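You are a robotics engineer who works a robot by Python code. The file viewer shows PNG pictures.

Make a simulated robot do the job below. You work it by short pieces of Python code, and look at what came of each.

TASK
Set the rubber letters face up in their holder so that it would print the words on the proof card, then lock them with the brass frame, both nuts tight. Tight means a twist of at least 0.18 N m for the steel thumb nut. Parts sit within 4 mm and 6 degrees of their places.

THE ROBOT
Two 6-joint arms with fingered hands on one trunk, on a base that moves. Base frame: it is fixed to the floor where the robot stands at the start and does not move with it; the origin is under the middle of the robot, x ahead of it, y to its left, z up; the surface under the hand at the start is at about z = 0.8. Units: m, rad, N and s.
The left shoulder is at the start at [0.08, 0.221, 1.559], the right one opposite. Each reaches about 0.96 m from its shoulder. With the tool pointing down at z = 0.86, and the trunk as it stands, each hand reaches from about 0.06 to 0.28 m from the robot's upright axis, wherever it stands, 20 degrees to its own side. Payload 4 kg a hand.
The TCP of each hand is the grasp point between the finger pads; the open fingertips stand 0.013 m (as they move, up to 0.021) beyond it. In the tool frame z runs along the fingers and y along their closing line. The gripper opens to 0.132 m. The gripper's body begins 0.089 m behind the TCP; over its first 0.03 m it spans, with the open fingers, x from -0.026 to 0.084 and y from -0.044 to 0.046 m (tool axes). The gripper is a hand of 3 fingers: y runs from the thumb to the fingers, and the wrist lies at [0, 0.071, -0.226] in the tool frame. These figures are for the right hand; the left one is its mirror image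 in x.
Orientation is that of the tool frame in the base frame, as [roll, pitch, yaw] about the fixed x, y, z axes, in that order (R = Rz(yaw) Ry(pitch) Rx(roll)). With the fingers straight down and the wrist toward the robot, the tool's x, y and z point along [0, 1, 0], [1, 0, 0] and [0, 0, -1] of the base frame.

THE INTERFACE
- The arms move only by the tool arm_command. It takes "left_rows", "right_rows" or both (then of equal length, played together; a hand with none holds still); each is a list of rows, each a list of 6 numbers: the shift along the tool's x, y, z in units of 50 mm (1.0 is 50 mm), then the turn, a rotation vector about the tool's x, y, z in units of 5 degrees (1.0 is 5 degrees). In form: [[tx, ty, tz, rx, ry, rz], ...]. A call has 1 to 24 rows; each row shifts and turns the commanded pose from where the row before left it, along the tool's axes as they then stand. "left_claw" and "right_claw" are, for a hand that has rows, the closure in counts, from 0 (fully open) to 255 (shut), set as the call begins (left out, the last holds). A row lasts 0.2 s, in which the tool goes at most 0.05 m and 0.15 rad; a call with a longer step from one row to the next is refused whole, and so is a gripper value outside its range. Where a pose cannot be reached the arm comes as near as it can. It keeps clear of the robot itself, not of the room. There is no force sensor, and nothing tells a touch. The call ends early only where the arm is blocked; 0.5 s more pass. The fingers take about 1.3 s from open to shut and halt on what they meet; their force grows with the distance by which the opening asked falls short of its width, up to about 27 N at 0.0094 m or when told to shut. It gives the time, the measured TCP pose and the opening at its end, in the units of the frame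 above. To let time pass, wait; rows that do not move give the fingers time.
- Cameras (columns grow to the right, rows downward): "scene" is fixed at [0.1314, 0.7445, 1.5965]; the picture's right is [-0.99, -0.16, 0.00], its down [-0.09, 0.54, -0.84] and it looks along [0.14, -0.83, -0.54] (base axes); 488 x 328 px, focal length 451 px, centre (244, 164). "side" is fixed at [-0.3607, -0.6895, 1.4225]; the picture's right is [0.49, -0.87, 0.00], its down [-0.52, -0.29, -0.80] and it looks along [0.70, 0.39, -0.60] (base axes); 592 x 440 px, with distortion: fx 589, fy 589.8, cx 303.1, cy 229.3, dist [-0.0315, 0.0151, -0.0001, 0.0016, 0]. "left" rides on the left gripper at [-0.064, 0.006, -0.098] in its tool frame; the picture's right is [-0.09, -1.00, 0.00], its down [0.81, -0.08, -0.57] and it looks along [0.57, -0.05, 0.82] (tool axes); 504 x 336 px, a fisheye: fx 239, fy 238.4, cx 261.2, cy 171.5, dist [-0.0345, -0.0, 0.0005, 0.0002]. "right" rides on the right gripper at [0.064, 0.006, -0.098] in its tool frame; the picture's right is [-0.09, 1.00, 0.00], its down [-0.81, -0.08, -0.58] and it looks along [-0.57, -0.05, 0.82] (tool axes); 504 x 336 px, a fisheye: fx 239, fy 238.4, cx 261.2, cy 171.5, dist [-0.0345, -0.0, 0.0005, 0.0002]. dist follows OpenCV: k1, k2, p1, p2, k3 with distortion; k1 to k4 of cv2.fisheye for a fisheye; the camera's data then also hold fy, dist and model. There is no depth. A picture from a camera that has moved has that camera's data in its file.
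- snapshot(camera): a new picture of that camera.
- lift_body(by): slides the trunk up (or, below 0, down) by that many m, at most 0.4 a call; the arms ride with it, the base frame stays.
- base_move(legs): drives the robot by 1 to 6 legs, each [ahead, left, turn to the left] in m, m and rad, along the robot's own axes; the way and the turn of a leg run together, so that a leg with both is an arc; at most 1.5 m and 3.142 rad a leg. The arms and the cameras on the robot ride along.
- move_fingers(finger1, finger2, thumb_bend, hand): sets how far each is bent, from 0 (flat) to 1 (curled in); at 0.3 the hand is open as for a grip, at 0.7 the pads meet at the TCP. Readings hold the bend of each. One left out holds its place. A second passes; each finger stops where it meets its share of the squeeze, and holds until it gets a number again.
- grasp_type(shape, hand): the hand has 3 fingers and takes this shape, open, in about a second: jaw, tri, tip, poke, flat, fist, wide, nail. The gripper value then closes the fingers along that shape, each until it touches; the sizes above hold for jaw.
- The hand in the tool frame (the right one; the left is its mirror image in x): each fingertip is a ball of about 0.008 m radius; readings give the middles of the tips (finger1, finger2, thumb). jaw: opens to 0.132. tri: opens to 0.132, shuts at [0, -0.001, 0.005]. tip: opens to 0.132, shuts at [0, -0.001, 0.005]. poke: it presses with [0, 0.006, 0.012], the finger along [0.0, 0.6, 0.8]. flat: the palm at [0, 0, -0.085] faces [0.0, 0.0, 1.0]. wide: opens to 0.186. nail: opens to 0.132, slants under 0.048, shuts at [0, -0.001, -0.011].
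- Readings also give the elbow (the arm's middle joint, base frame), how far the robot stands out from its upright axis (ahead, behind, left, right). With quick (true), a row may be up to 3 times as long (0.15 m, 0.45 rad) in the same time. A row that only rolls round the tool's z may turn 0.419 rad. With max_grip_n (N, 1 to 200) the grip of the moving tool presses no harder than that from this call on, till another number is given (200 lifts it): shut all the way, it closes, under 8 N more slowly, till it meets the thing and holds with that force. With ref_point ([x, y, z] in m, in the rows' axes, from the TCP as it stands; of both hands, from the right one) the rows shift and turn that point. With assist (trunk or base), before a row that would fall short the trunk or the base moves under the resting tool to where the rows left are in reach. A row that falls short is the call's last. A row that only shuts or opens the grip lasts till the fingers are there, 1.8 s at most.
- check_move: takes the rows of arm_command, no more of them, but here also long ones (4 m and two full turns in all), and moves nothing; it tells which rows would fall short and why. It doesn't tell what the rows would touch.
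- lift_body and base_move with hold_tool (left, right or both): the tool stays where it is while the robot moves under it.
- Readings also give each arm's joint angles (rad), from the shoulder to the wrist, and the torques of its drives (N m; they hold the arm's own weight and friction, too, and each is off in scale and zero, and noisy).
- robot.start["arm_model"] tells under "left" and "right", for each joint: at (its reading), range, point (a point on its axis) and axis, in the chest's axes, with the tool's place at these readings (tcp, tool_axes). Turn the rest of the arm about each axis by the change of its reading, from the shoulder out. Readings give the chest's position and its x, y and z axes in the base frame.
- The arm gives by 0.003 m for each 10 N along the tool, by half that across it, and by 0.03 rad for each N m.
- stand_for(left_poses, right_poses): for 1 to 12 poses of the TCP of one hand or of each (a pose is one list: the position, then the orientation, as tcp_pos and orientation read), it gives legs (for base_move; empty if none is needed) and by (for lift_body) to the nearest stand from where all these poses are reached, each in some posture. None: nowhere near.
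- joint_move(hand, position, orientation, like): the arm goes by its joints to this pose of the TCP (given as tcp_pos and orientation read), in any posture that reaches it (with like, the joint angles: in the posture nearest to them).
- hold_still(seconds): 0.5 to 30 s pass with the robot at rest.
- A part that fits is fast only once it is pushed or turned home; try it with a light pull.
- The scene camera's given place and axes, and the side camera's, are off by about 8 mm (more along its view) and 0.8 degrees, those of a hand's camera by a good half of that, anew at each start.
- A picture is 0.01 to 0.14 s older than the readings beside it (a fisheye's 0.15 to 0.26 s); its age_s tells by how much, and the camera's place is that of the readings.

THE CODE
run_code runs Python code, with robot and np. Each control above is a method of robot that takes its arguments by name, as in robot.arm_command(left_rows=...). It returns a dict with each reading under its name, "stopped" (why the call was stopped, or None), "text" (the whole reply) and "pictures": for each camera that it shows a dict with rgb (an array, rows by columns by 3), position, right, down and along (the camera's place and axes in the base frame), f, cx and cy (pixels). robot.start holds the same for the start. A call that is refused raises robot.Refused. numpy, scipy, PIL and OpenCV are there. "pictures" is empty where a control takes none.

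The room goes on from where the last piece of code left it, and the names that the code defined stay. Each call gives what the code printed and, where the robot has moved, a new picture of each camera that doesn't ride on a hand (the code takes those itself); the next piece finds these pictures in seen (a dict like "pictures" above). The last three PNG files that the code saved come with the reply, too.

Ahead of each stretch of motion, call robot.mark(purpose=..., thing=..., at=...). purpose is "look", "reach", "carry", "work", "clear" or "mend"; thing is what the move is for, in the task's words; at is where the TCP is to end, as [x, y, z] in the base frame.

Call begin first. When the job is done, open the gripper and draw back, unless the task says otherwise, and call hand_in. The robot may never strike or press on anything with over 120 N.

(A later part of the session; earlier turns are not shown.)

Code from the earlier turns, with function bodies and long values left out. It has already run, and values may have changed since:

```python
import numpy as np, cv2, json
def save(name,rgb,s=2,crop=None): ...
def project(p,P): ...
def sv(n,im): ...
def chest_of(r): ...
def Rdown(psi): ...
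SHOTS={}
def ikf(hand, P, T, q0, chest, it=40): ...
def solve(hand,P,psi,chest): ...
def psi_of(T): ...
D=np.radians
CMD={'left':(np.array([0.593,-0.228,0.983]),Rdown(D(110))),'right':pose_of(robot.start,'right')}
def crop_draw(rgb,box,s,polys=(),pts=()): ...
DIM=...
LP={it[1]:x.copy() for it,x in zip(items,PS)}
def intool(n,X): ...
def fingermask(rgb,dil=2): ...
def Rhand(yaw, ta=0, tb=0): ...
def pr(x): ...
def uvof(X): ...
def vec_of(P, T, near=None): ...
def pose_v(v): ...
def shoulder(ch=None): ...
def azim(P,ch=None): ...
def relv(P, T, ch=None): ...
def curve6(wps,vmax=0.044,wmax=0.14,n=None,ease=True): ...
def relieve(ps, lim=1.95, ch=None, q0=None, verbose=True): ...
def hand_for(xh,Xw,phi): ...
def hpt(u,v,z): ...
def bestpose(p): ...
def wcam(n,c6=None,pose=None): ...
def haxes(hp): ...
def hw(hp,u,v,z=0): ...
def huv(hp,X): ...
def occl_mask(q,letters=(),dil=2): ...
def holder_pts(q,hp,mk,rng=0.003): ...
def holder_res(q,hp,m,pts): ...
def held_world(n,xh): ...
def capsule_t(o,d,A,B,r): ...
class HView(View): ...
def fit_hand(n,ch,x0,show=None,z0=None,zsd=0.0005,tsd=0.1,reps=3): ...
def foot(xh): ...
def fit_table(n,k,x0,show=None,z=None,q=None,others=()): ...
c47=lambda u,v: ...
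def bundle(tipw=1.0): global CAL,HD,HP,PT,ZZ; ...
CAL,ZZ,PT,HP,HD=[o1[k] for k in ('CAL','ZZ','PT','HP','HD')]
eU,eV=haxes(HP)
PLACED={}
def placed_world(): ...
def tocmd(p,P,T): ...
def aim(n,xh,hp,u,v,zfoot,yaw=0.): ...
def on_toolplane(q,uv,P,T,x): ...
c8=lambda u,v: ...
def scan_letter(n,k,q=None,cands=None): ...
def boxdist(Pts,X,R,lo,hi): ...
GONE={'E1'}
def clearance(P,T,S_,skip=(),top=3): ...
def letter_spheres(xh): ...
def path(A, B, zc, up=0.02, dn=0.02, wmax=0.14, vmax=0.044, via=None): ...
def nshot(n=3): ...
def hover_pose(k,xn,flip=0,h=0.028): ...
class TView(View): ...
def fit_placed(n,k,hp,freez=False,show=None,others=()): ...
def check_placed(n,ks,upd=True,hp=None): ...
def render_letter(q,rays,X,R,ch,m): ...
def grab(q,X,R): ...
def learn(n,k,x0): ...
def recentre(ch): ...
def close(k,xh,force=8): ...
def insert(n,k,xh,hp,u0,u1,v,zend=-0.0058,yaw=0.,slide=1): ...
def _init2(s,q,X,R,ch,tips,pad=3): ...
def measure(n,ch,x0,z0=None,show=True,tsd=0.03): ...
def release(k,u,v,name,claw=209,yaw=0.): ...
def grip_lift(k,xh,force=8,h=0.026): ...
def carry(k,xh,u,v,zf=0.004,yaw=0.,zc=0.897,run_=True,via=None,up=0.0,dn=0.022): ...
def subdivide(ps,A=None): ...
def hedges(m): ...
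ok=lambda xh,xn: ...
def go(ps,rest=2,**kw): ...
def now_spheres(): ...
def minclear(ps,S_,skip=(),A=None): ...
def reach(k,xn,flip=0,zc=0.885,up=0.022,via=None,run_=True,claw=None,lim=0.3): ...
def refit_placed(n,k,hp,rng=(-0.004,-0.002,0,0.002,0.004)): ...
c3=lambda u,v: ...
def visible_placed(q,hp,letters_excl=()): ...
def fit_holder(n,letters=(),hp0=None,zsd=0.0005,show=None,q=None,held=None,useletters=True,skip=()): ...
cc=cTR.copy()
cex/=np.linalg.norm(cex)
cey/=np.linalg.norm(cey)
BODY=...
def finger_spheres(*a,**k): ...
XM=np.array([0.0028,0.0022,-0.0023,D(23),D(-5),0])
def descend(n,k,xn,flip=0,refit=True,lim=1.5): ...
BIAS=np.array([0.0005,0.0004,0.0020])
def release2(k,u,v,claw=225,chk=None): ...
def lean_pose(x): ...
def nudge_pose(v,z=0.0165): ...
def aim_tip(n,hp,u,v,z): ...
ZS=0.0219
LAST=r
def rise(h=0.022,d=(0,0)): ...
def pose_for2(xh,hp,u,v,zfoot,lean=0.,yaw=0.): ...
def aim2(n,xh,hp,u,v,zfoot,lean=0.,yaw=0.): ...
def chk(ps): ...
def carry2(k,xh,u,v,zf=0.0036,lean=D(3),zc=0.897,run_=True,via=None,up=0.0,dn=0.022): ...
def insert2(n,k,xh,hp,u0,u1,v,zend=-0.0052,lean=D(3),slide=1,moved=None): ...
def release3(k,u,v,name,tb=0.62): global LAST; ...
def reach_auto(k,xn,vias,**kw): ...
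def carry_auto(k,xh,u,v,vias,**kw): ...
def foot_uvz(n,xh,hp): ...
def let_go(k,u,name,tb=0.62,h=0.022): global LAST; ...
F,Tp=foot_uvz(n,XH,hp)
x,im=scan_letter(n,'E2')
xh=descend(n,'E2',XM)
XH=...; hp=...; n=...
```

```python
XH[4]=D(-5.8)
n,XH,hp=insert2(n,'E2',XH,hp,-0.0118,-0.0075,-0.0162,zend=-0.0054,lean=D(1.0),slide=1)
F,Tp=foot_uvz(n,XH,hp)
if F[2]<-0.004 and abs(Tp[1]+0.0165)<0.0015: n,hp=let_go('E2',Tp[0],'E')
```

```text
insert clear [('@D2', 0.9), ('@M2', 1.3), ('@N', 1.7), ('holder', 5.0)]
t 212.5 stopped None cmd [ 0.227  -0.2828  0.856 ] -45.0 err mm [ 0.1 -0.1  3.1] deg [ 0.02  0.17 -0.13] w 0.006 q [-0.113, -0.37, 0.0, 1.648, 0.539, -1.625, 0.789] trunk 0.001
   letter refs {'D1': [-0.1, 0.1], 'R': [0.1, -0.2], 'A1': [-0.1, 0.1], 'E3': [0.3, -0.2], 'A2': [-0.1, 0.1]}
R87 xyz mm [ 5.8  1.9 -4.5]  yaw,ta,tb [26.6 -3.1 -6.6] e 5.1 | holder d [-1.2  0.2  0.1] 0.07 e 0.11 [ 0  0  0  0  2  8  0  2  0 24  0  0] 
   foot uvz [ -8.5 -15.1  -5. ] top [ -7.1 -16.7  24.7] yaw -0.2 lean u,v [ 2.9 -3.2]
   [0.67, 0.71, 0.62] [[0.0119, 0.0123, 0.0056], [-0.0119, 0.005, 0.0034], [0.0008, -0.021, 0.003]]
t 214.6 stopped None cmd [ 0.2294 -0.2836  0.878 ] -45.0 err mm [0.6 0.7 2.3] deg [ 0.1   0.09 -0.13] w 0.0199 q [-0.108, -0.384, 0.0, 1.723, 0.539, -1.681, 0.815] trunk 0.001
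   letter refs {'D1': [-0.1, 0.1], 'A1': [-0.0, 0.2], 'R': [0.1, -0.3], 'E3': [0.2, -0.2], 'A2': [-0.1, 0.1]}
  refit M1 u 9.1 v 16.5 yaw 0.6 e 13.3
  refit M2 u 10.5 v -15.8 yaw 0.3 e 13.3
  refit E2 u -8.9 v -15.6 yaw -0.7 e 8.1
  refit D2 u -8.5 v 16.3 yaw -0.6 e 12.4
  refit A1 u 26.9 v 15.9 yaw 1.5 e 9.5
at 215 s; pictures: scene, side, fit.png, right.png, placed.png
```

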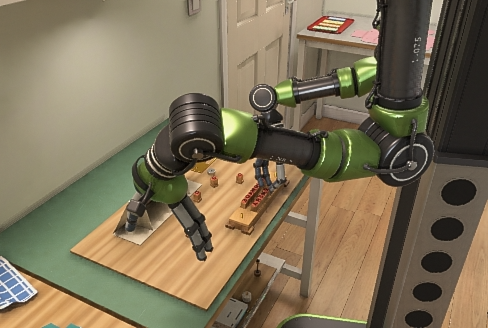

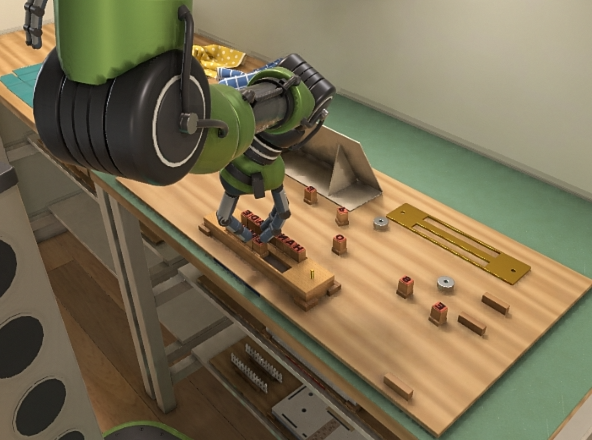

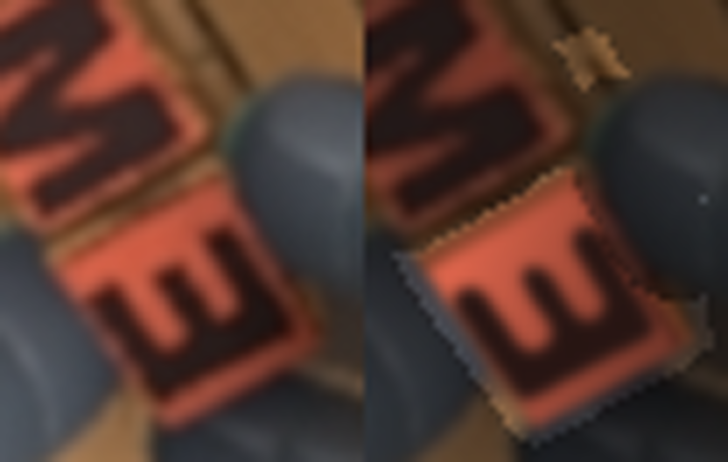

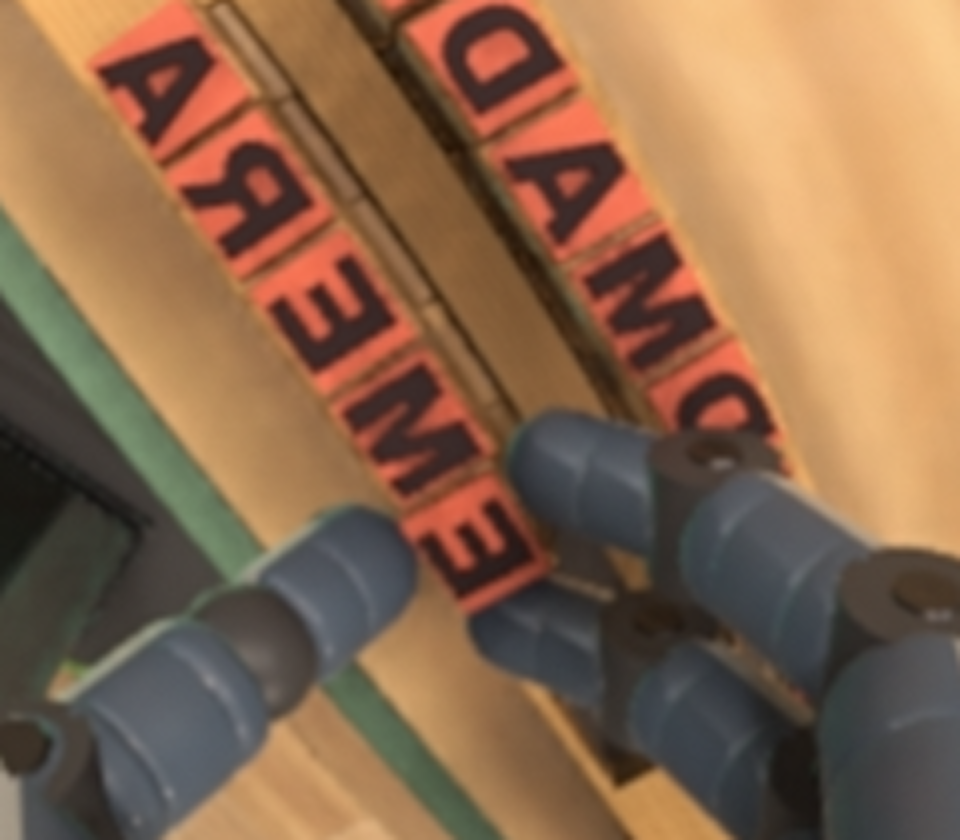

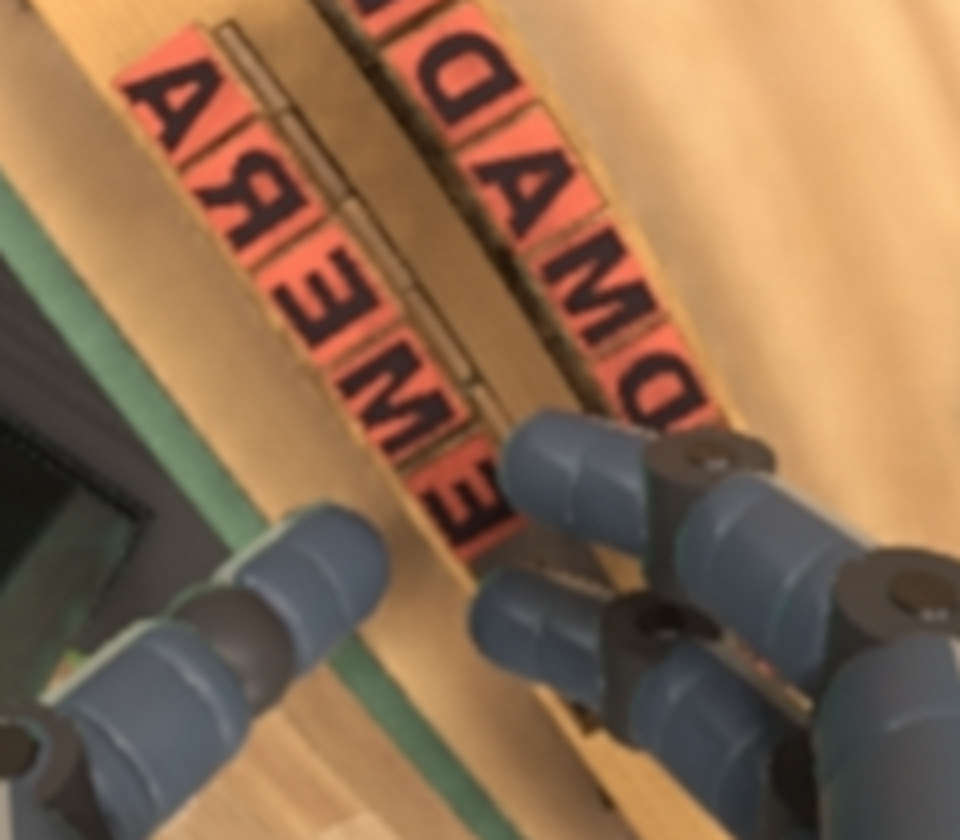

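```python
print(np.round(BODY,3).tolist()); print(cc,cex,cey)
def chest_dz(dz):
    c=chest_of(LAST); return (c[0]+[0,0,dz],)+tuple(c[1:])
for flip in (0,np.pi):
  P,T=hand_for(XM,np.r_[LP['H2'][:2],ZZ['g']],LP['H2'][2]+flip)
  print('flip',flip,np.degrees(psi_of(T)),np.degrees(relv(P,T)[3]-azim(P,chest_of(LAST))),clearance(P,T,finger_spheres(0.0195,0.0214),skip=('H2',)))
```

```text
[[0.0, 0.0, -0.112, 0.04], [0.0, 0.02, -0.112, 0.034], [0.0, -0.02, -0.112, 0.032], [0.0, 0.02, -0.145, 0.045], [0.0, 0.045, -0.19, 0.045], [0.064, 0.006, -0.104, 0.024], [0.04, 0.01, -0.12, 0.02], [-0.045, 0.02, -0.14, 0.03]]
[ 0.44595875 -0.3462172   0.94655278] [0.31136327 0.95029096 0.        ] [ 0.45787375 -0.15002254 -0.87626758]
flip 0 0.6170698445926854 -9.063358100148788 [('card', 6.2), ('B', 95.0), ('P', 144.2)]
flip 3.141592653589793 -179.38293015540734 170.46170958604392 [('card', 11.6), ('B', 109.2), ('P', 155.0)]
at 215 s; pictures: none, as the robot has not moved
```

```python
print([ (j['range']) for j in robot.start['arm_model']['right']['joints']] if 'joints' in robot.start['arm_model']['right'] else robot.start['arm_model']['right'].keys())
def ikfull(P,T,ch):
    q,e,rel=solve('right',P,psi_of(T),ch); q,e=ikf('right',P,T,q,ch); return q,e
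poses={}
poses['H2 flip']=hand_for(XM,np.r_[LP['H2'][:2],ZZ['g']],LP['H2'][2]+np.pi)
poses['H2']=hand_for(XM,np.r_[LP['H2'][:2],ZZ['g']],LP['H2'][2])
poses['P']=hand_for(XM,np.r_[LP['P'][:2],ZZ['g']],LP['P'][2])
poses['E4']=hand_for(XM,np.r_[LP['E4'][:2],ZZ['g']],LP['E4'][2])
poses['slot-26']=pose_for2(XH,HP,-0.028,-0.016,0.02,D(1))
poses['slot-62']=pose_for2(XH,HP,-0.062,-0.016,0.02,D(1))
poses['frame']=(np.array([0.44,-0.5315,0.815]),Rdown(D(-18)))
poses['frame@']=(hw(HP,0,0,0.03),Rdown(D(-18)))
for dz in (0,-0.03,-0.05,-0.07,-0.2):
    print('dz',dz)
    for k,(P,T) in poses.items():
        q,e=ikfull(P,T,chest_dz(dz)); print('   ',k,np.round(q,2),round(e,4))
```

```text
dict_keys(['at', 'range', 'point', 'axis', 'slides', 'tcp', 'tool_axes'])
dz 0
    H2 flip [-0.21  0.71  0.    0.25 -0.35 -0.29 -2.67] 0.0273
    H2 [-0.15  1.05  0.    0.25  0.11 -1.26  0.06] 0.3631
    P [-0.19  0.02  0.    1.23 -0.66 -1.17 -1.64] 0.0
    E4 [ 0.79  0.    0.    1.24  0.04 -1.87  0.01] 0.0
    slot-26 [ 0.05 -0.39  0.    1.72  0.54 -1.78  0.67] 0.0
    slot-62 [ 0.21 -0.4   0.    1.73  0.47 -1.85  0.53] 0.0
    frame [ 0.38  0.67  0.    0.25 -0.04 -1.55 -0.06] 0.1693
    frame@ [-0.21 -0.18  0.    1.52  0.35 -1.94  0.55] 0.0
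dz -0.03
    H2 flip [-0.21  0.59  0.    0.48 -0.31 -0.48 -2.72] 0.0
    H2 [-0.15  0.82  0.    0.35  0.1  -1.6   0.09] 0.3385
    P [-0.19 -0.01  0.    1.36 -0.63 -1.24 -1.7 ] 0.0
    E4 [ 0.79 -0.03  0.    1.37  0.04 -1.96  0.01] 0.0
    slot-26 [ 0.05 -0.41  0.    1.83  0.55 -1.86  0.72] 0.0
    slot-62 [ 0.21 -0.43  0.    1.84  0.48 -1.93  0.57] 0.0
    frame [ 0.38  0.59  0.    0.41 -0.05 -1.7  -0.06] 0.1365
    frame@ [-0.21 -0.21  0.    1.63  0.37 -2.03  0.58] 0.0
dz -0.05
    H2 flip [-0.21  0.51  0.    0.68 -0.25 -0.61 -2.79] 0.0
    H2 [-0.15  0.95  0.    0.55  0.1  -1.5   0.08] 0.3693
    P [-0.19 -0.03  0.    1.44 -0.62 -1.29 -1.74] 0.0
    E4 [ 0.79 -0.05  0.    1.45  0.05 -2.03  0.02] 0.0
    slot-26 [ 0.05 -0.42  0.    1.9   0.56 -1.9   0.75] 0.0
    slot-62 [ 0.21 -0.44  0.    1.91  0.49 -1.98  0.6 ] 0.0
    frame [ 0.38  0.58  0.    0.47 -0.05 -1.74 -0.06] 0.0
    frame@ [-0.21 -0.22  0.    1.7   0.38 -2.08  0.61] 0.0
dz -0.07
    H2 flip [-0.21  0.47  0.    0.82 -0.22 -0.7  -2.83] 0.0
    H2 [-0.15  0.73  0.    0.47  0.11 -1.79  0.11] 0.2848
    P [-0.19 -0.04  0.    1.51 -0.61 -1.34 -1.77] 0.0
    E4 [ 0.79 -0.06  0.    1.53  0.05 -2.09  0.02] 0.0
    slot-26 [ 0.05 -0.43  0.    1.96  0.57 -1.95  0.78] 0.0
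    slot-62 [ 0.21 -0.45  0.    1.97  0.5  -2.02  0.63] 0.0
    frame [ 0.38  0.5   0.    0.68 -0.05 -1.88 -0.07] 0.0
    frame@ [-0.21 -0.23  0.    1.77  0.39 -2.13  0.63] 0.0
dz -0.2
    H2 flip [-0.21  0.39  0.    1.33 -0.16 -1.12 -2.93] 0.0
    H2 [-0.15  0.73  0.    0.76  0.12 -2.1   0.15] 0.0
    P [-0.18 -0.05  0.    1.9  -0.6  -1.66 -1.99] 0.0
    E4 [ 0.79 -0.07  0.    1.92  0.06 -2.47  0.05] 0.0
    slot-26 [ 0.05 -0.42  0.    2.33  0.71 -2.26  1.05] 0.0
    slot-62 [ 0.21 -0.44  0.    2.34  0.65 -2.35  0.89] 0.0
    frame [ 0.39  0.37  0.    1.28 -0.06 -2.35 -0.1 ] 0.0
    frame@ [-0.21 -0.21  0.    2.13  0.55 -2.48  0.86] 0.0
at 215 s; pictures: none, as the robot has not moved
```

```python
print(robot.start['arm_model']['right']['range'])
def cardlines(q):
    C=[cc,cc+cex*0.30,cc+cex*0.30+cey*0.153,cc+cey*0.153,cc]
    return [project(q,np.array([a+(b-a)*t for a,b in zip(C[:-1],C[1:]) for t in np.linspace(0,1,20)]))]
q=wcam('R76'); sv('a.png',crop_draw(q['rgb'],(380,100,504,336),4,cardlines(q),[]))
print(list(SHOTS)[:30])
```

```text
[[-1.8675, 1.8675], [-1.15192, 2.16421], [0.0, 0.0], [0.03491, 2.56563], [-2.86234, 2.86234], [-2.00713, 2.00713], [-3.00197, 3.00197]]
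['scene0', 'side0', 'left0', 'right0', 'L1', 'side1', 'scene1', 'R0b', 'R1', 'L2', 'side2', 'scene2', 'R2', 'side3', 'scene3', 'L3', 'R3', 'side4', 'R3b', 'R4', 'side5', 'R5', 'side6', 'R6', 'R7', 'side7', 'R8', 'side8', 'R8b', 'R8c']
at 215 s; pictures: a.png
```

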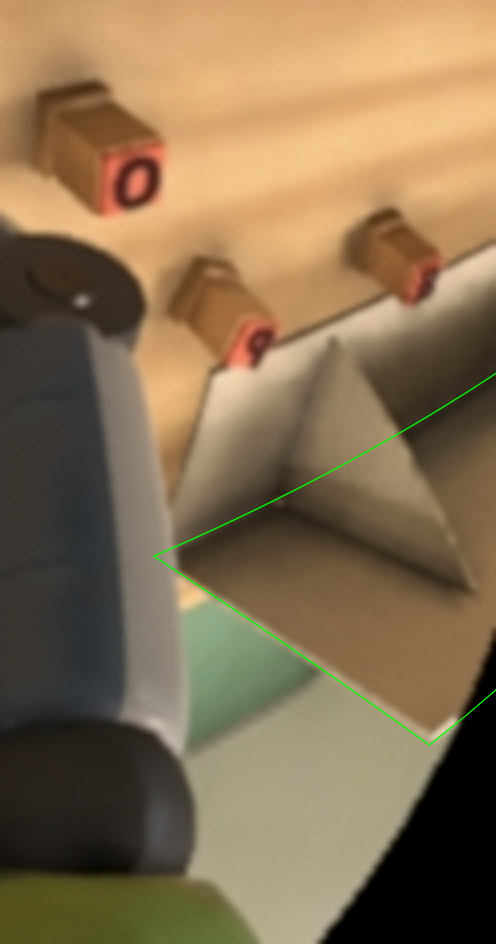

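```python
DZ=0.045
Ph,Th=hover_pose('H2',XM,np.pi,h=0.03+DZ)
a_=relv(*CMD['right']); b_=relv(Ph,Th); print(np.round(a_,3),np.round(b_,3))
def wp(t,x,z):
    v=a_+(b_-a_)*t; v[0]=x; v[1]=a_[1]+(b_[1]-a_[1])*(x-a_[0])/(b_[0]-a_[0]); v[2]=z; return v
W=[a_,wp(0.08,0.25,0.888),wp(0.35,0.32,0.91),wp(0.62,0.40,0.972),wp(0.80,0.47,0.988),wp(0.95,0.55,0.965),wp(1,0.585,0.925),b_]
ps=relieve([pose_v(v) for v in curve6(W)]); S_=finger_spheres(0.0195,0.0214); print(minclear(ps,S_))
for p_ in ps: print(np.round(p_[0],3),round(np.degrees(psi_of(p_[1]))),clearance(p_[0],p_[1],S_,top=1))
print(chk(ps))
```

```text
[ 0.229 -0.284  0.878 -0.781 -0.073  0.11 ] [ 0.592 -0.258  0.911  3.154 -0.08   0.034]
30 rows; lean max 8.8 end 0.0 elbow min 0.84 j6 -1.95..-0.71 |j7| 2.85 err 0.0000
[('@E2', 9.5), ('@D2', 9.8), ('@M2', 9.9), ('@N', 10.9)]
[ 0.234 -0.283  0.88 ] -41 [('@E2', 8.0)]
[ 0.243 -0.283  0.885] -33 [('@E2', 8.7)]
[ 0.252 -0.282  0.889] -25 [('@E2', 11.9)]
[ 0.261 -0.281  0.892] -17 [('@E2', 14.6)]
[ 0.27  -0.281  0.895] -9 [('@E2', 18.3)]
[ 0.279 -0.28   0.897] -2 [('@M1', 18.7)]
[ 0.288 -0.279  0.899] 6 [('@M1', 20.4)]
[ 0.297 -0.279  0.902] 14 [('@M1', 22.9)]
[ 0.306 -0.278  0.905] 23 [('@M1', 28.5)]
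[ 0.316 -0.277  0.908] 31 [('@M1', 37.0)]
[ 0.325 -0.277  0.913] 39 [('@M1', 47.7)]
[ 0.335 -0.276  0.92 ] 47 [('@M1', 60.8)]
[ 0.345 -0.275  0.928] 55 [('@M1', 75.6)]
[ 0.355 -0.275  0.938] 63 [('card', 82.0)]
[ 0.365 -0.274  0.948] 70 [('card', 77.2)]
[ 0.376 -0.273  0.957] 78 [('card', 70.7)]
[ 0.387 -0.272  0.965] 86 [('card', 64.4)]
[ 0.398 -0.272  0.971] 94 [('card', 53.1)]
[ 0.411 -0.271  0.976] 102 [('card', 42.3)]
[ 0.423 -0.27   0.98 ] 110 [('card', 33.1)]
[ 0.437 -0.269  0.984] 118 [('card', 27.0)]
[ 0.451 -0.268  0.987] 126 [('card', 24.3)]
[ 0.466 -0.267  0.988] 134 [('card', 27.0)]
[ 0.482 -0.266  0.987] 141 [('card', 28.8)]
[ 0.5   -0.264  0.984] 149 [('card', 25.7)]
[ 0.519 -0.263  0.978] 157 [('card', 27.0)]
[ 0.539 -0.262  0.97 ] 165 [('card', 35.6)]
[ 0.56  -0.26   0.958] 173 [('card', 43.2)]
[ 0.582 -0.258  0.93 ] -180 [('card', 47.4)]
[ 0.592 -0.258  0.911] -179 [('card', 46.5)]
every row is in reach
at 215 s; pictures: scene, side
```

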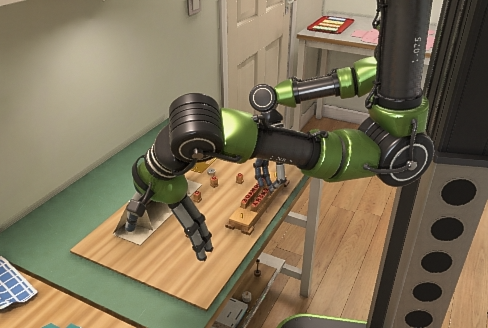

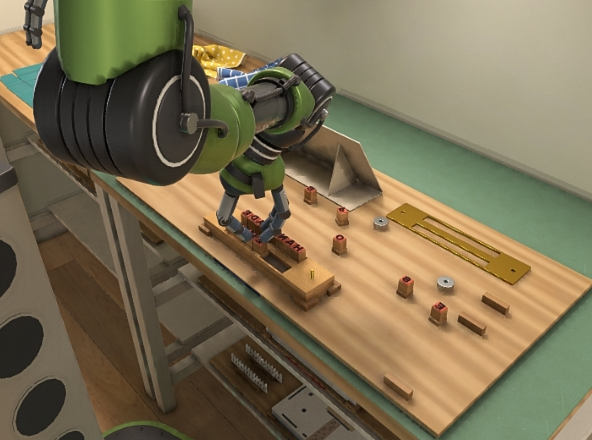

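```python
robot.mark(purpose='reach',thing='rubber letter H',at=[*LP['H2'][:2],0.837])
go(ps,rest=2,claw=209); n=nshot(); save('right.png',SHOTS[n]['rgb'],2)
x,im=scan_letter(n,'H2'); sv('fit.png',im)
q=wcam(n); sv('a.png',crop_draw(q['rgb'],(0,0,504,336),2,cardlines(q),[]))
```

```text
t 216.9 stopped None cmd [ 0.3062 -0.2781  0.9047] 22.6 err mm [1.3 0.2 2.6] deg [-0.02  0.41  0.05] w 0.0222 q [-0.253, -0.18, 0.0, 1.663, -0.01, -1.967, -0.176] trunk 0.001
t 221.9 stopped None cmd [ 0.5921 -0.2577  0.9107] -179.4 err mm [1.1 0.6 1.8] deg [-0.23  0.07 -0.33] w 0.0222 q [-0.222, 0.443, 0.0, 0.885, -0.227, -0.74, -2.82] trunk 0.001
R90 H2 [(np.float64(5.8), -156), (np.float64(5.9), 24), (np.float64(17.8), -68), (np.float64(17.9), 113)] [ 0.5931 -0.2587]
at 222 s; pictures: scene, side, right.png, fit.png, a.png
```

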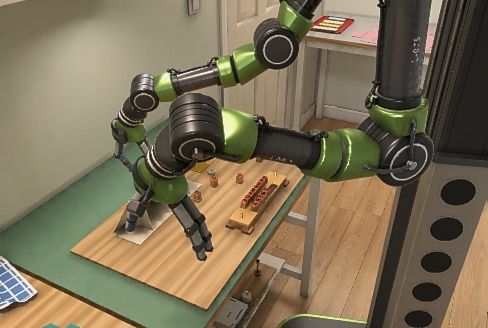

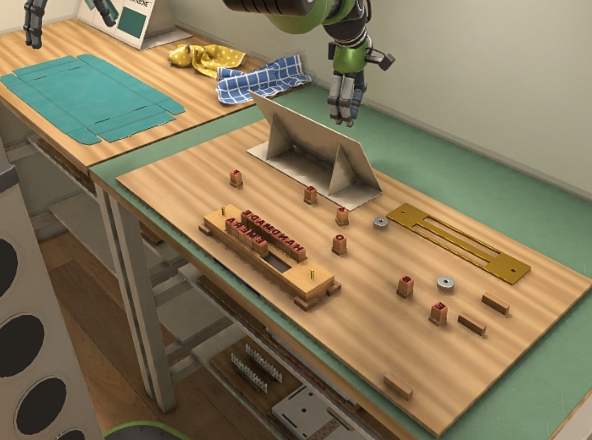

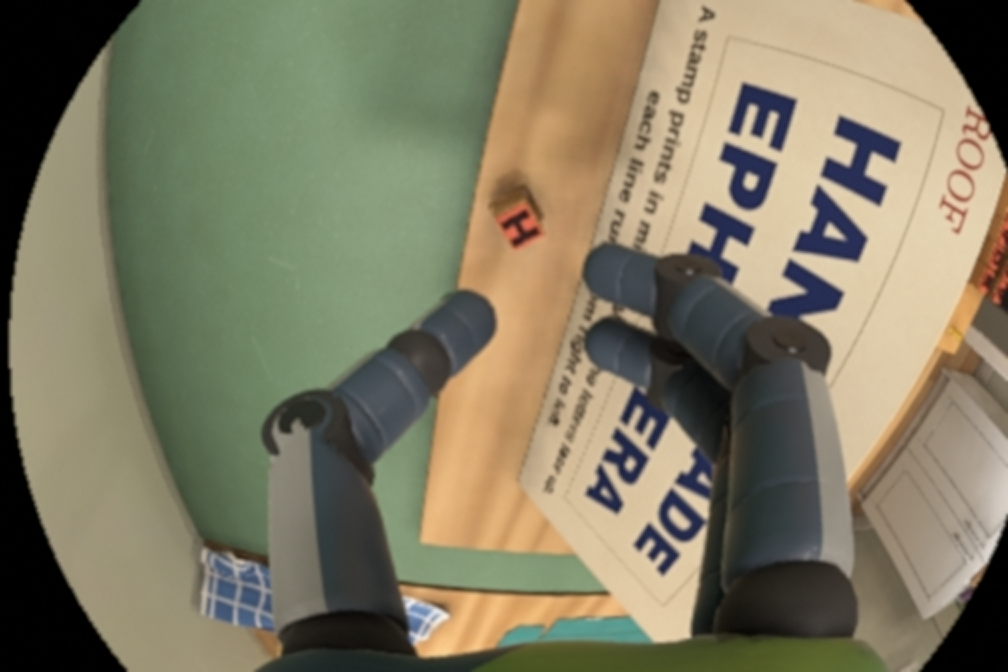

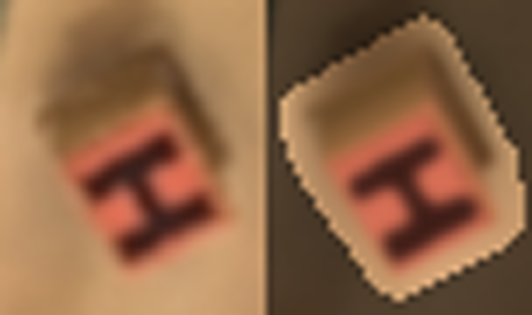

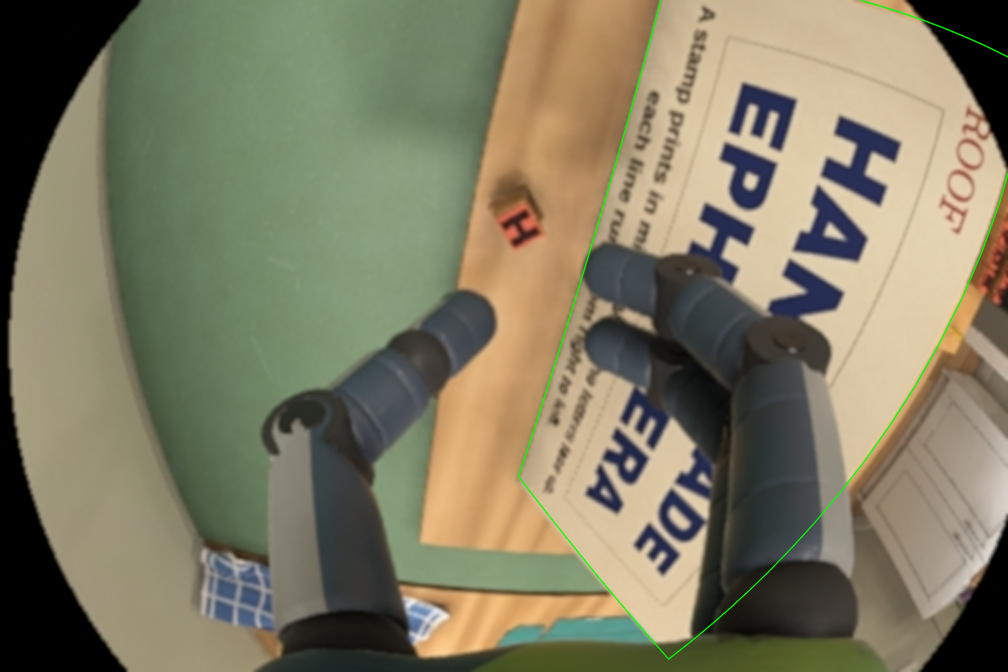

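```python
print(LAST['right_fingertips'])
x,e=fit_table(n,'H2',np.r_[0.5931,-0.2587,D(-156)]); LP['H2']=x; print(x,np.degrees(x[2]),e)
def trunk(by):
    global LAST
    z0=LAST['chest position'][2]; P0=np.array(LAST['right_tcp_pos'])
    r=robot.lift_body(by=by); LAST=r; dz=r['chest position'][2]-z0
    for h in ('left','right'): CMD[h]=(CMD[h][0]+[0,0,by],CMD[h][1])
    print('trunk',by,'chest dz %.4f'%dz,'tcp moved',np.round(np.array(r['right_tcp_pos'])-P0,4),r['trunk travel left (down, up)'],r['stopped'],'err',np.round((np.array(r['right_tcp_pos'])-CMD['right'][0])*1000,1))
trunk(-DZ)
n=nshot(); x,e=fit_table(n,'H2',LP['H2'],'fit.png'); print(x,np.degrees(x[2]),e); save('right.png',SHOTS[n]['rgb'],2)
```

```text
[[0.0118, 0.0205, 0.0046], [-0.0122, 0.0193, 0.0048], [0.0, -0.0205, 0.0048]]
[ 0.59305986 -0.25876356 -2.72195752] -155.95667799461205 5.699668534907848
trunk -0.045 chest dz -0.0461 tcp moved [-0.0004 -0.0005 -0.0441] [-0.794, 0.046] None err [0.7 0.1 2.7]
[ 0.59262795 -0.25933525 -2.73223318] -156.54542962246595 6.822475713735566
at 223 s; pictures: scene, side, fit.png, right.png
```

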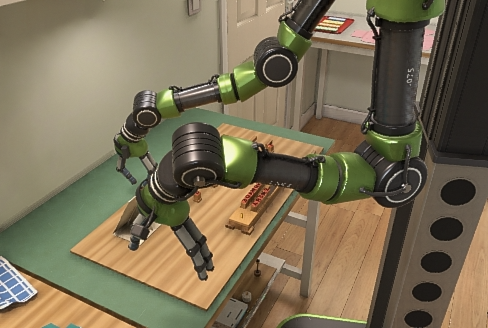

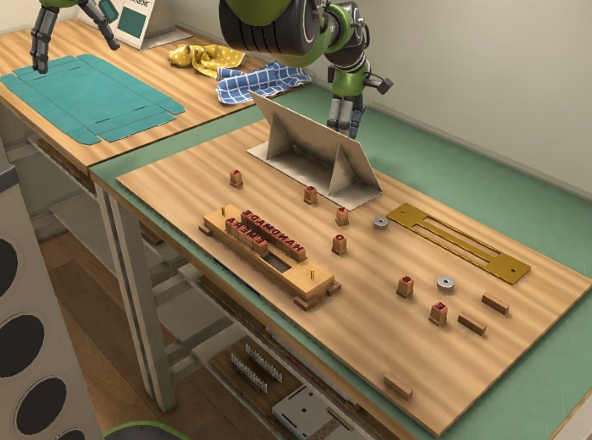

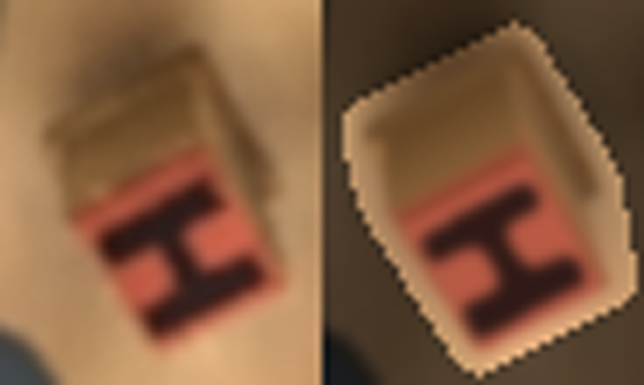

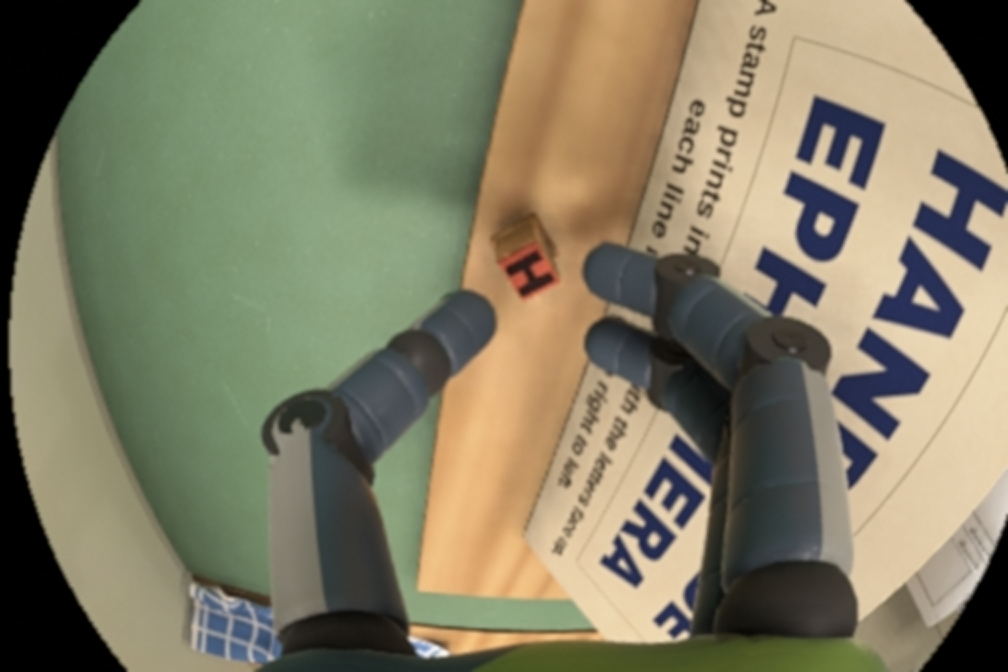

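```python
xh=descend(n,'H2',XM)
if ok(xh,XM): XH=grip_lift('H2',xh)
```

```text
H2 [ 0.5926 -0.2593] -156.5 e 6.8 moved [-0.4 -0.6]
clear [('card', 13.2), ('B', 110.6), ('P', 156.7)]
t 224.4 stopped None cmd [ 0.594  -0.2567  0.8354] -179.3 err mm [-0.3 -0.1  3.1] deg [ 0.05 -0.02  0.02] w 0.0222 q [-0.22, 0.501, 0.0, 0.695, -0.25, -0.604, -2.787] trunk 0.046
  before closing xyz mm [ 3.3  1.8 -2.6]  yaw,ta,tb [23.5 -4.7  0. ] e 5.0 | by table height [ 2.8  1.6 -1.6]
t 225.7 stopped None cmd [ 0.594  -0.2567  0.8354] -179.3 err mm [0.  0.1 2.9] deg [ 0.05 -0.02  0.02] w 0.005 q [-0.22, 0.503, 0.0, 0.693, -0.25, -0.602, -2.786] trunk 0.046
t 227.3 stopped None cmd [ 0.594  -0.2567  0.8614] -179.3 err mm [ 1.3 -0.1  2.5] deg [ 0.05 -0.07  0.02] w 0.0046 q [-0.216, 0.45, 0.0, 0.862, -0.213, -0.716, -2.833] trunk 0.046
  tips [[0.0119, 0.0151, 0.0058], [-0.0121, 0.0062, 0.0038], [0.0004, -0.0109, 0.0042]]
  held xyz mm [ 4.5  4.2 -3.7]  yaw,ta,tb [23.7 -6.8 -1.5] e 5.2 foot [ 2.4  1.3 25.8]
at 227 s; pictures: scene, side, fit.png, right.png
```

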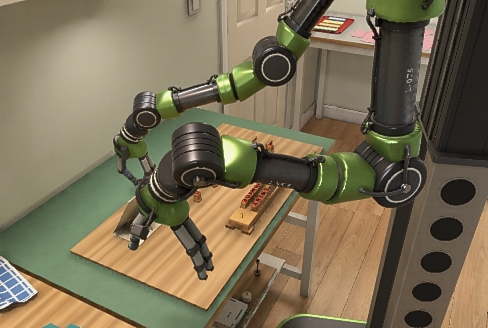

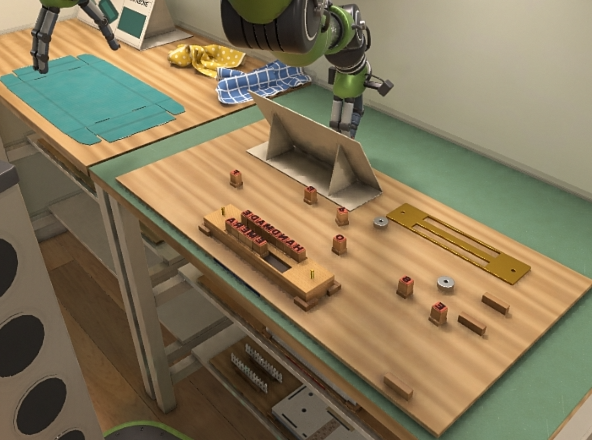

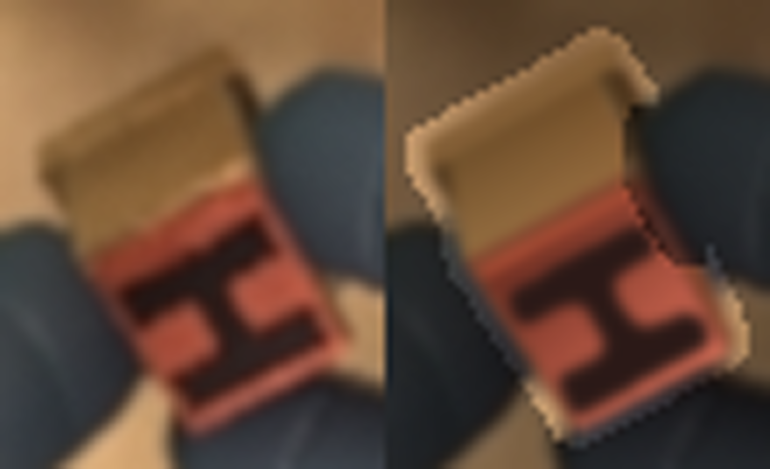

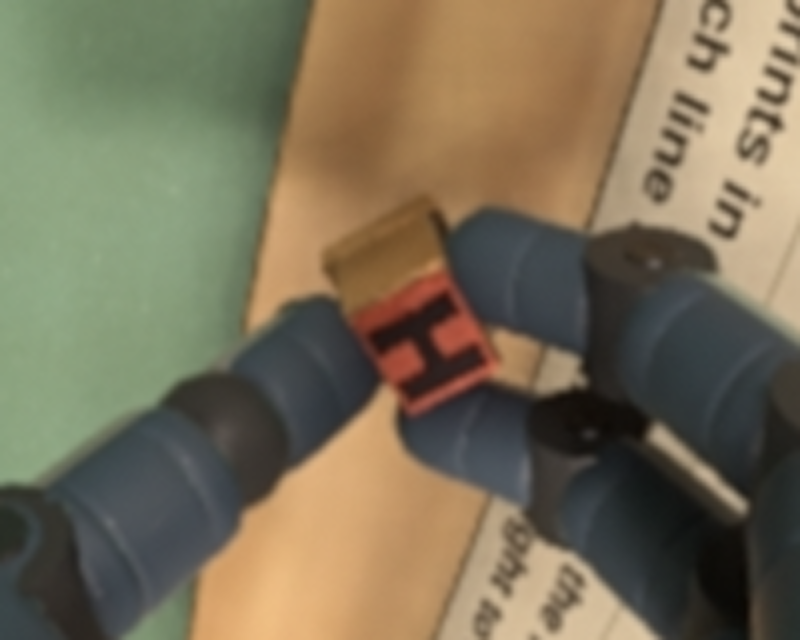

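```python
trunk(DZ); GONE.add('H2')
P,T=pose_for2(XH,HP,-0.0315,-0.016,0.0036,D(1)); a_=relv(*CMD['right']); b_=relv(P-BIAS,T); print(np.round(a_,3),np.round(b_,3))
z=b_[2]
W=[a_,wp(0.02,0.585,0.935),wp(0.08,0.55,0.98),wp(0.22,0.47,1.003),wp(0.40,0.40,0.985),wp(0.66,0.32,0.925),wp(0.93,0.24,0.901),wp(1,b_[0],z+0.022)]
C=list(curve6(W,ease=False))+[wp(1,b_[0],z+0.007),b_]
ps=relieve([pose_v(v) for v in C]); tp=np.abs(np.array(LAST['right_fingertips'])[:,1]); S_=np.r_[finger_spheres(tp[0],tp[2],tp[1]),letter_spheres(XH)]
mc=minclear(ps,S_); print(mc,minclear(ps[:-4],S_)); t=chk(ps); print(t)
if mc[0][1]>2 and minclear(ps[:-4],S_)[0][1]>8 and t.startswith('every'):
    go(ps,rest=2); n=nshot(); XH0=XH.copy(); XH,hp=measure(n,'H',XH)
```

```text
trunk 0.045 chest dz 0.0441 tcp moved [-0.0006  0.0003  0.0449] [-0.839, 0.001] None err [0.7 0.2 2.4]
[ 0.594 -0.257  0.906  3.156 -0.079  0.03 ] [ 0.219 -0.303  0.866 -0.732 -0.115  0.079]
30 rows; lean max 9.5 end 0.0 elbow min 1.10 j6 -1.95..-0.90 |j7| 2.71 err 0.0000
[('holder', 3.0), ('@N', 5.3), ('@E2', 5.8), ('@A3', 7.0)] [('@E2', 16.4), ('@N', 16.5), ('@D2', 16.6), ('@A3', 18.9)]
every row is in reach
t 231.0 stopped None cmd [ 0.4292 -0.2771  0.9961] 109.8 err mm [2.1 0.6 2. ] deg [-0.03  0.14 -0.24] w 0.0046 q [-0.335, 0.082, 0.0, 1.646, -0.616, -1.73, -1.696] trunk 0.001
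t 235.9 stopped None cmd [ 0.2186 -0.3031  0.8663] -42.2 err mm [1.2 0.1 3.2] deg [ 0.13 -0.02  0.02] w 0.0046 q [-0.079, -0.408, 0.0, 1.721, 0.463, -1.682, 0.744] trunk 0.001
   letter refs {'E3': [0.2, -0.1], 'M2': [0.2, 0.2], 'A1': [-0.2, -0.0], 'R': [-0.2, -0.2], 'M1': [-0.0, -0.2]}
R94 xyz mm [ 4.3  3.7 -3.6]  yaw,ta,tb [24.8 -4.3 -1.3] e 4.7 | holder d [-0.4  0.2 -0.1] 0.18 e 0.12 [ 0  0  0  0  5  0  0  0  0 14  0  0] 
   foot uvz [-30.8 -14.7   4.5] top [-31.  -16.6  34.3] yaw 1.0 lean u,v [-0.3 -3.6]
at 236 s; pictures: scene, side, hold.png, fit.png
```

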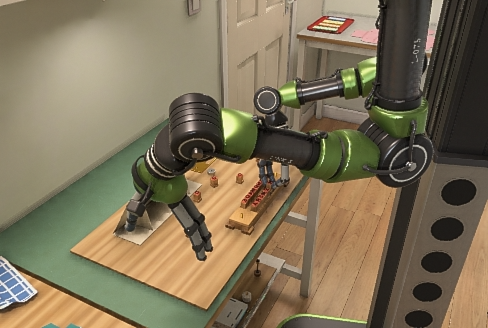

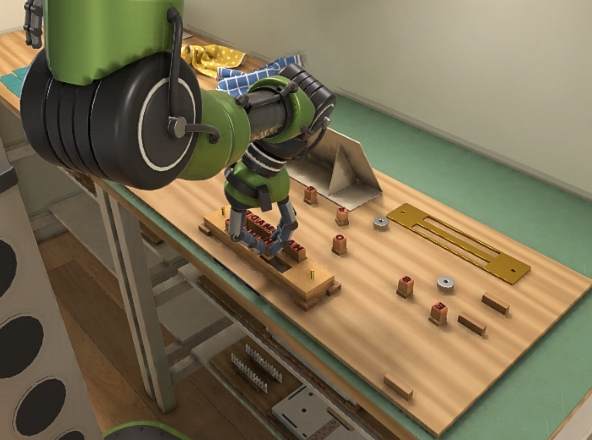

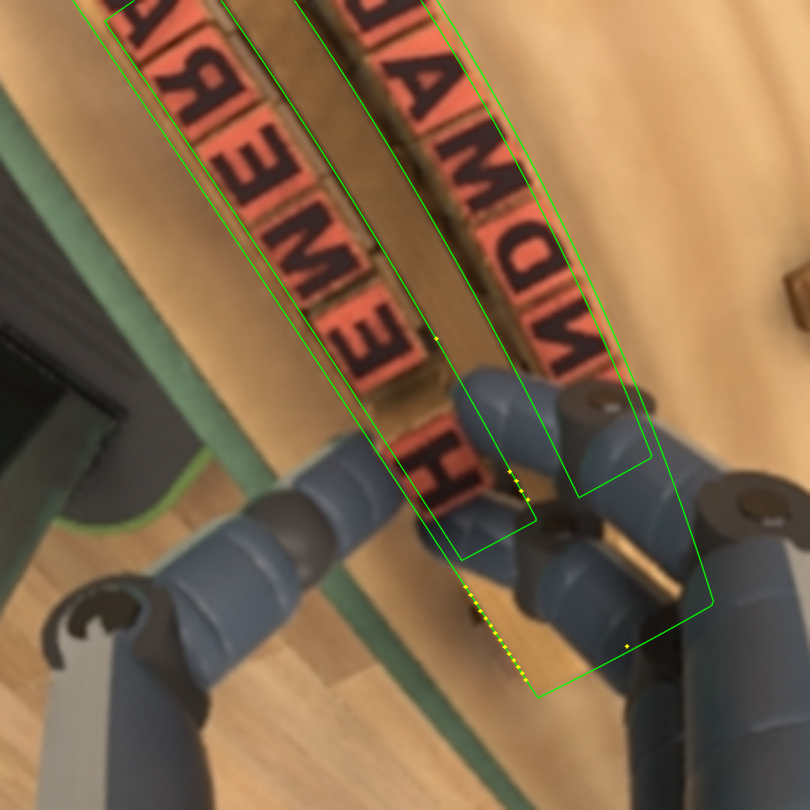

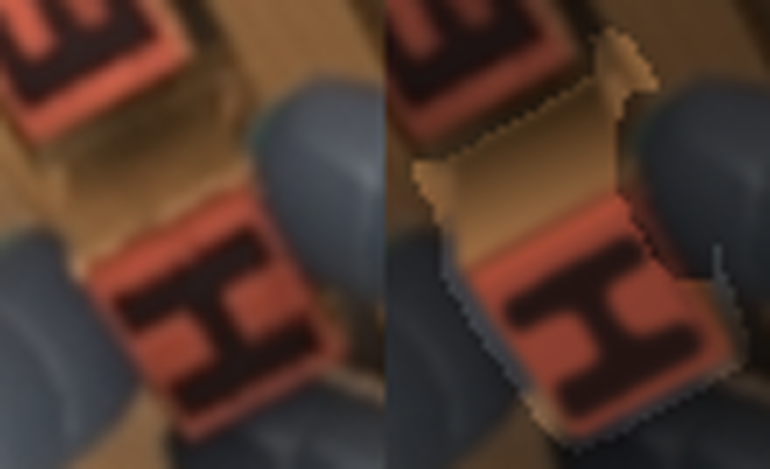

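```python
XH[4]=D(-5.5)
n,XH,hp=insert2(n,'H2',XH,hp,-0.0305,-0.0250,-0.0162,zend=-0.0056,lean=D(1.0),slide=1,moved={'E2':-0.0074})
F,Tp=foot_uvz(n,XH,hp)
if F[2]<-0.004 and abs(Tp[1]+0.0165)<0.0015: n,hp=let_go('H2',Tp[0],'H')
```

```text
insert clear [('@N', 0.3), ('@A3', 2.0), ('@D2', 4.0), ('holder', 5.5)]
Traceback (most recent call last):
  File "code109", line 2, in <module>
    n,XH,hp=insert2(n,'H2',XH,hp,-0.0305,-0.0250,-0.0162,zend=-0.0056,lean=D(1.0),slide=1,moved={'E2':-0.0074})
            ~~~~~~~^^^^^^^^^^^^^^^^^^^^^^^^^^^^^^^^^^^^^^^^^^^^^^^^^^^^^^^^^^^^^^^^^^^^^^^^^^^^^^^^^^^^^^^^^^^^
  File "code91", line 6, in insert2
    assert cl[0][1]>0.3
           ^^^^^^^^^^^^
AssertionError
at 236 s; pictures: none, as the robot has not moved
```

```python
n,XH,hp=insert2(n,'H2',XH,hp,-0.0305,-0.0250,-0.0162,zend=-0.0055,lean=D(1.9),slide=1,moved={'E2':-0.0074})
F,Tp=foot_uvz(n,XH,hp)
if F[2]<-0.004 and abs(Tp[1]+0.0167)<0.0015: n,hp=let_go('H2',Tp[0],'H')
```

```text
insert clear [('@N', 0.9), ('@A3', 2.6), ('@D2', 4.5), ('holder', 5.4)]
t 237.5 stopped None cmd [ 0.2198 -0.2972  0.8564] -43.2 err mm [ 0.8 -0.1  2.6] deg [0.1  0.01 0.16] w 0.0046 q [-0.106, -0.391, 0.0, 1.677, 0.476, -1.648, 0.775] trunk 0.001
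   letter refs {'E3': [0.2, -0.1], 'R': [-0.2, -0.3], 'A1': [-0.2, -0.1], 'M2': [0.2, 0.2], 'M1': [-0.0, -0.1]}
R95 xyz mm [ 4.6  3.7 -3.9]  yaw,ta,tb [25.4 -2.5 -0.9] e 5.2 | holder d [ 0.3  0.3 -0.1] 0.08 e 0.14 [ 0  0  0  0  4  1  0  0  0 14  0  0] 
   foot uvz [-25.7 -15.1  -5.5] top [-25.8 -17.6  24.2] yaw 0.7 lean u,v [-0.4 -4.9]
   [0.66, 0.71, 0.62] [[0.0115, 0.0143, 0.0065], [-0.0117, 0.0053, 0.0051], [0.0008, -0.0212, 0.0035]]
t 239.8 stopped None cmd [ 0.2222 -0.298   0.8784] -43.2 err mm [0.4 1.5 3.8] deg [ 0.06 -0.03  0.21] w 0.0226 q [-0.101, -0.408, 0.0, 1.759, 0.478, -1.707, 0.801] trunk 0.001
   letter refs {'E3': [0.2, -0.1], 'A1': [-0.1, 0.0], 'M2': [0.0, 0.4], 'R': [-0.1, -0.3], 'M1': [-0.0, 0.2]}
  refit D2 u -8.6 v 16.1 yaw 0.7 e 6.9
  refit E2 u -10.7 v -15.8 yaw 0.4 e 7.3
  refit H2 u -31.5 v -16.0 yaw 0.2 e 6.7
  refit N u -26.2 v 15.8 yaw -0.5 e 9.3
  refit M1 u 9.0 v 16.4 yaw 0.8 e 12.6
at 240 s; pictures: scene, side, fit.png, right.png, placed.png
```

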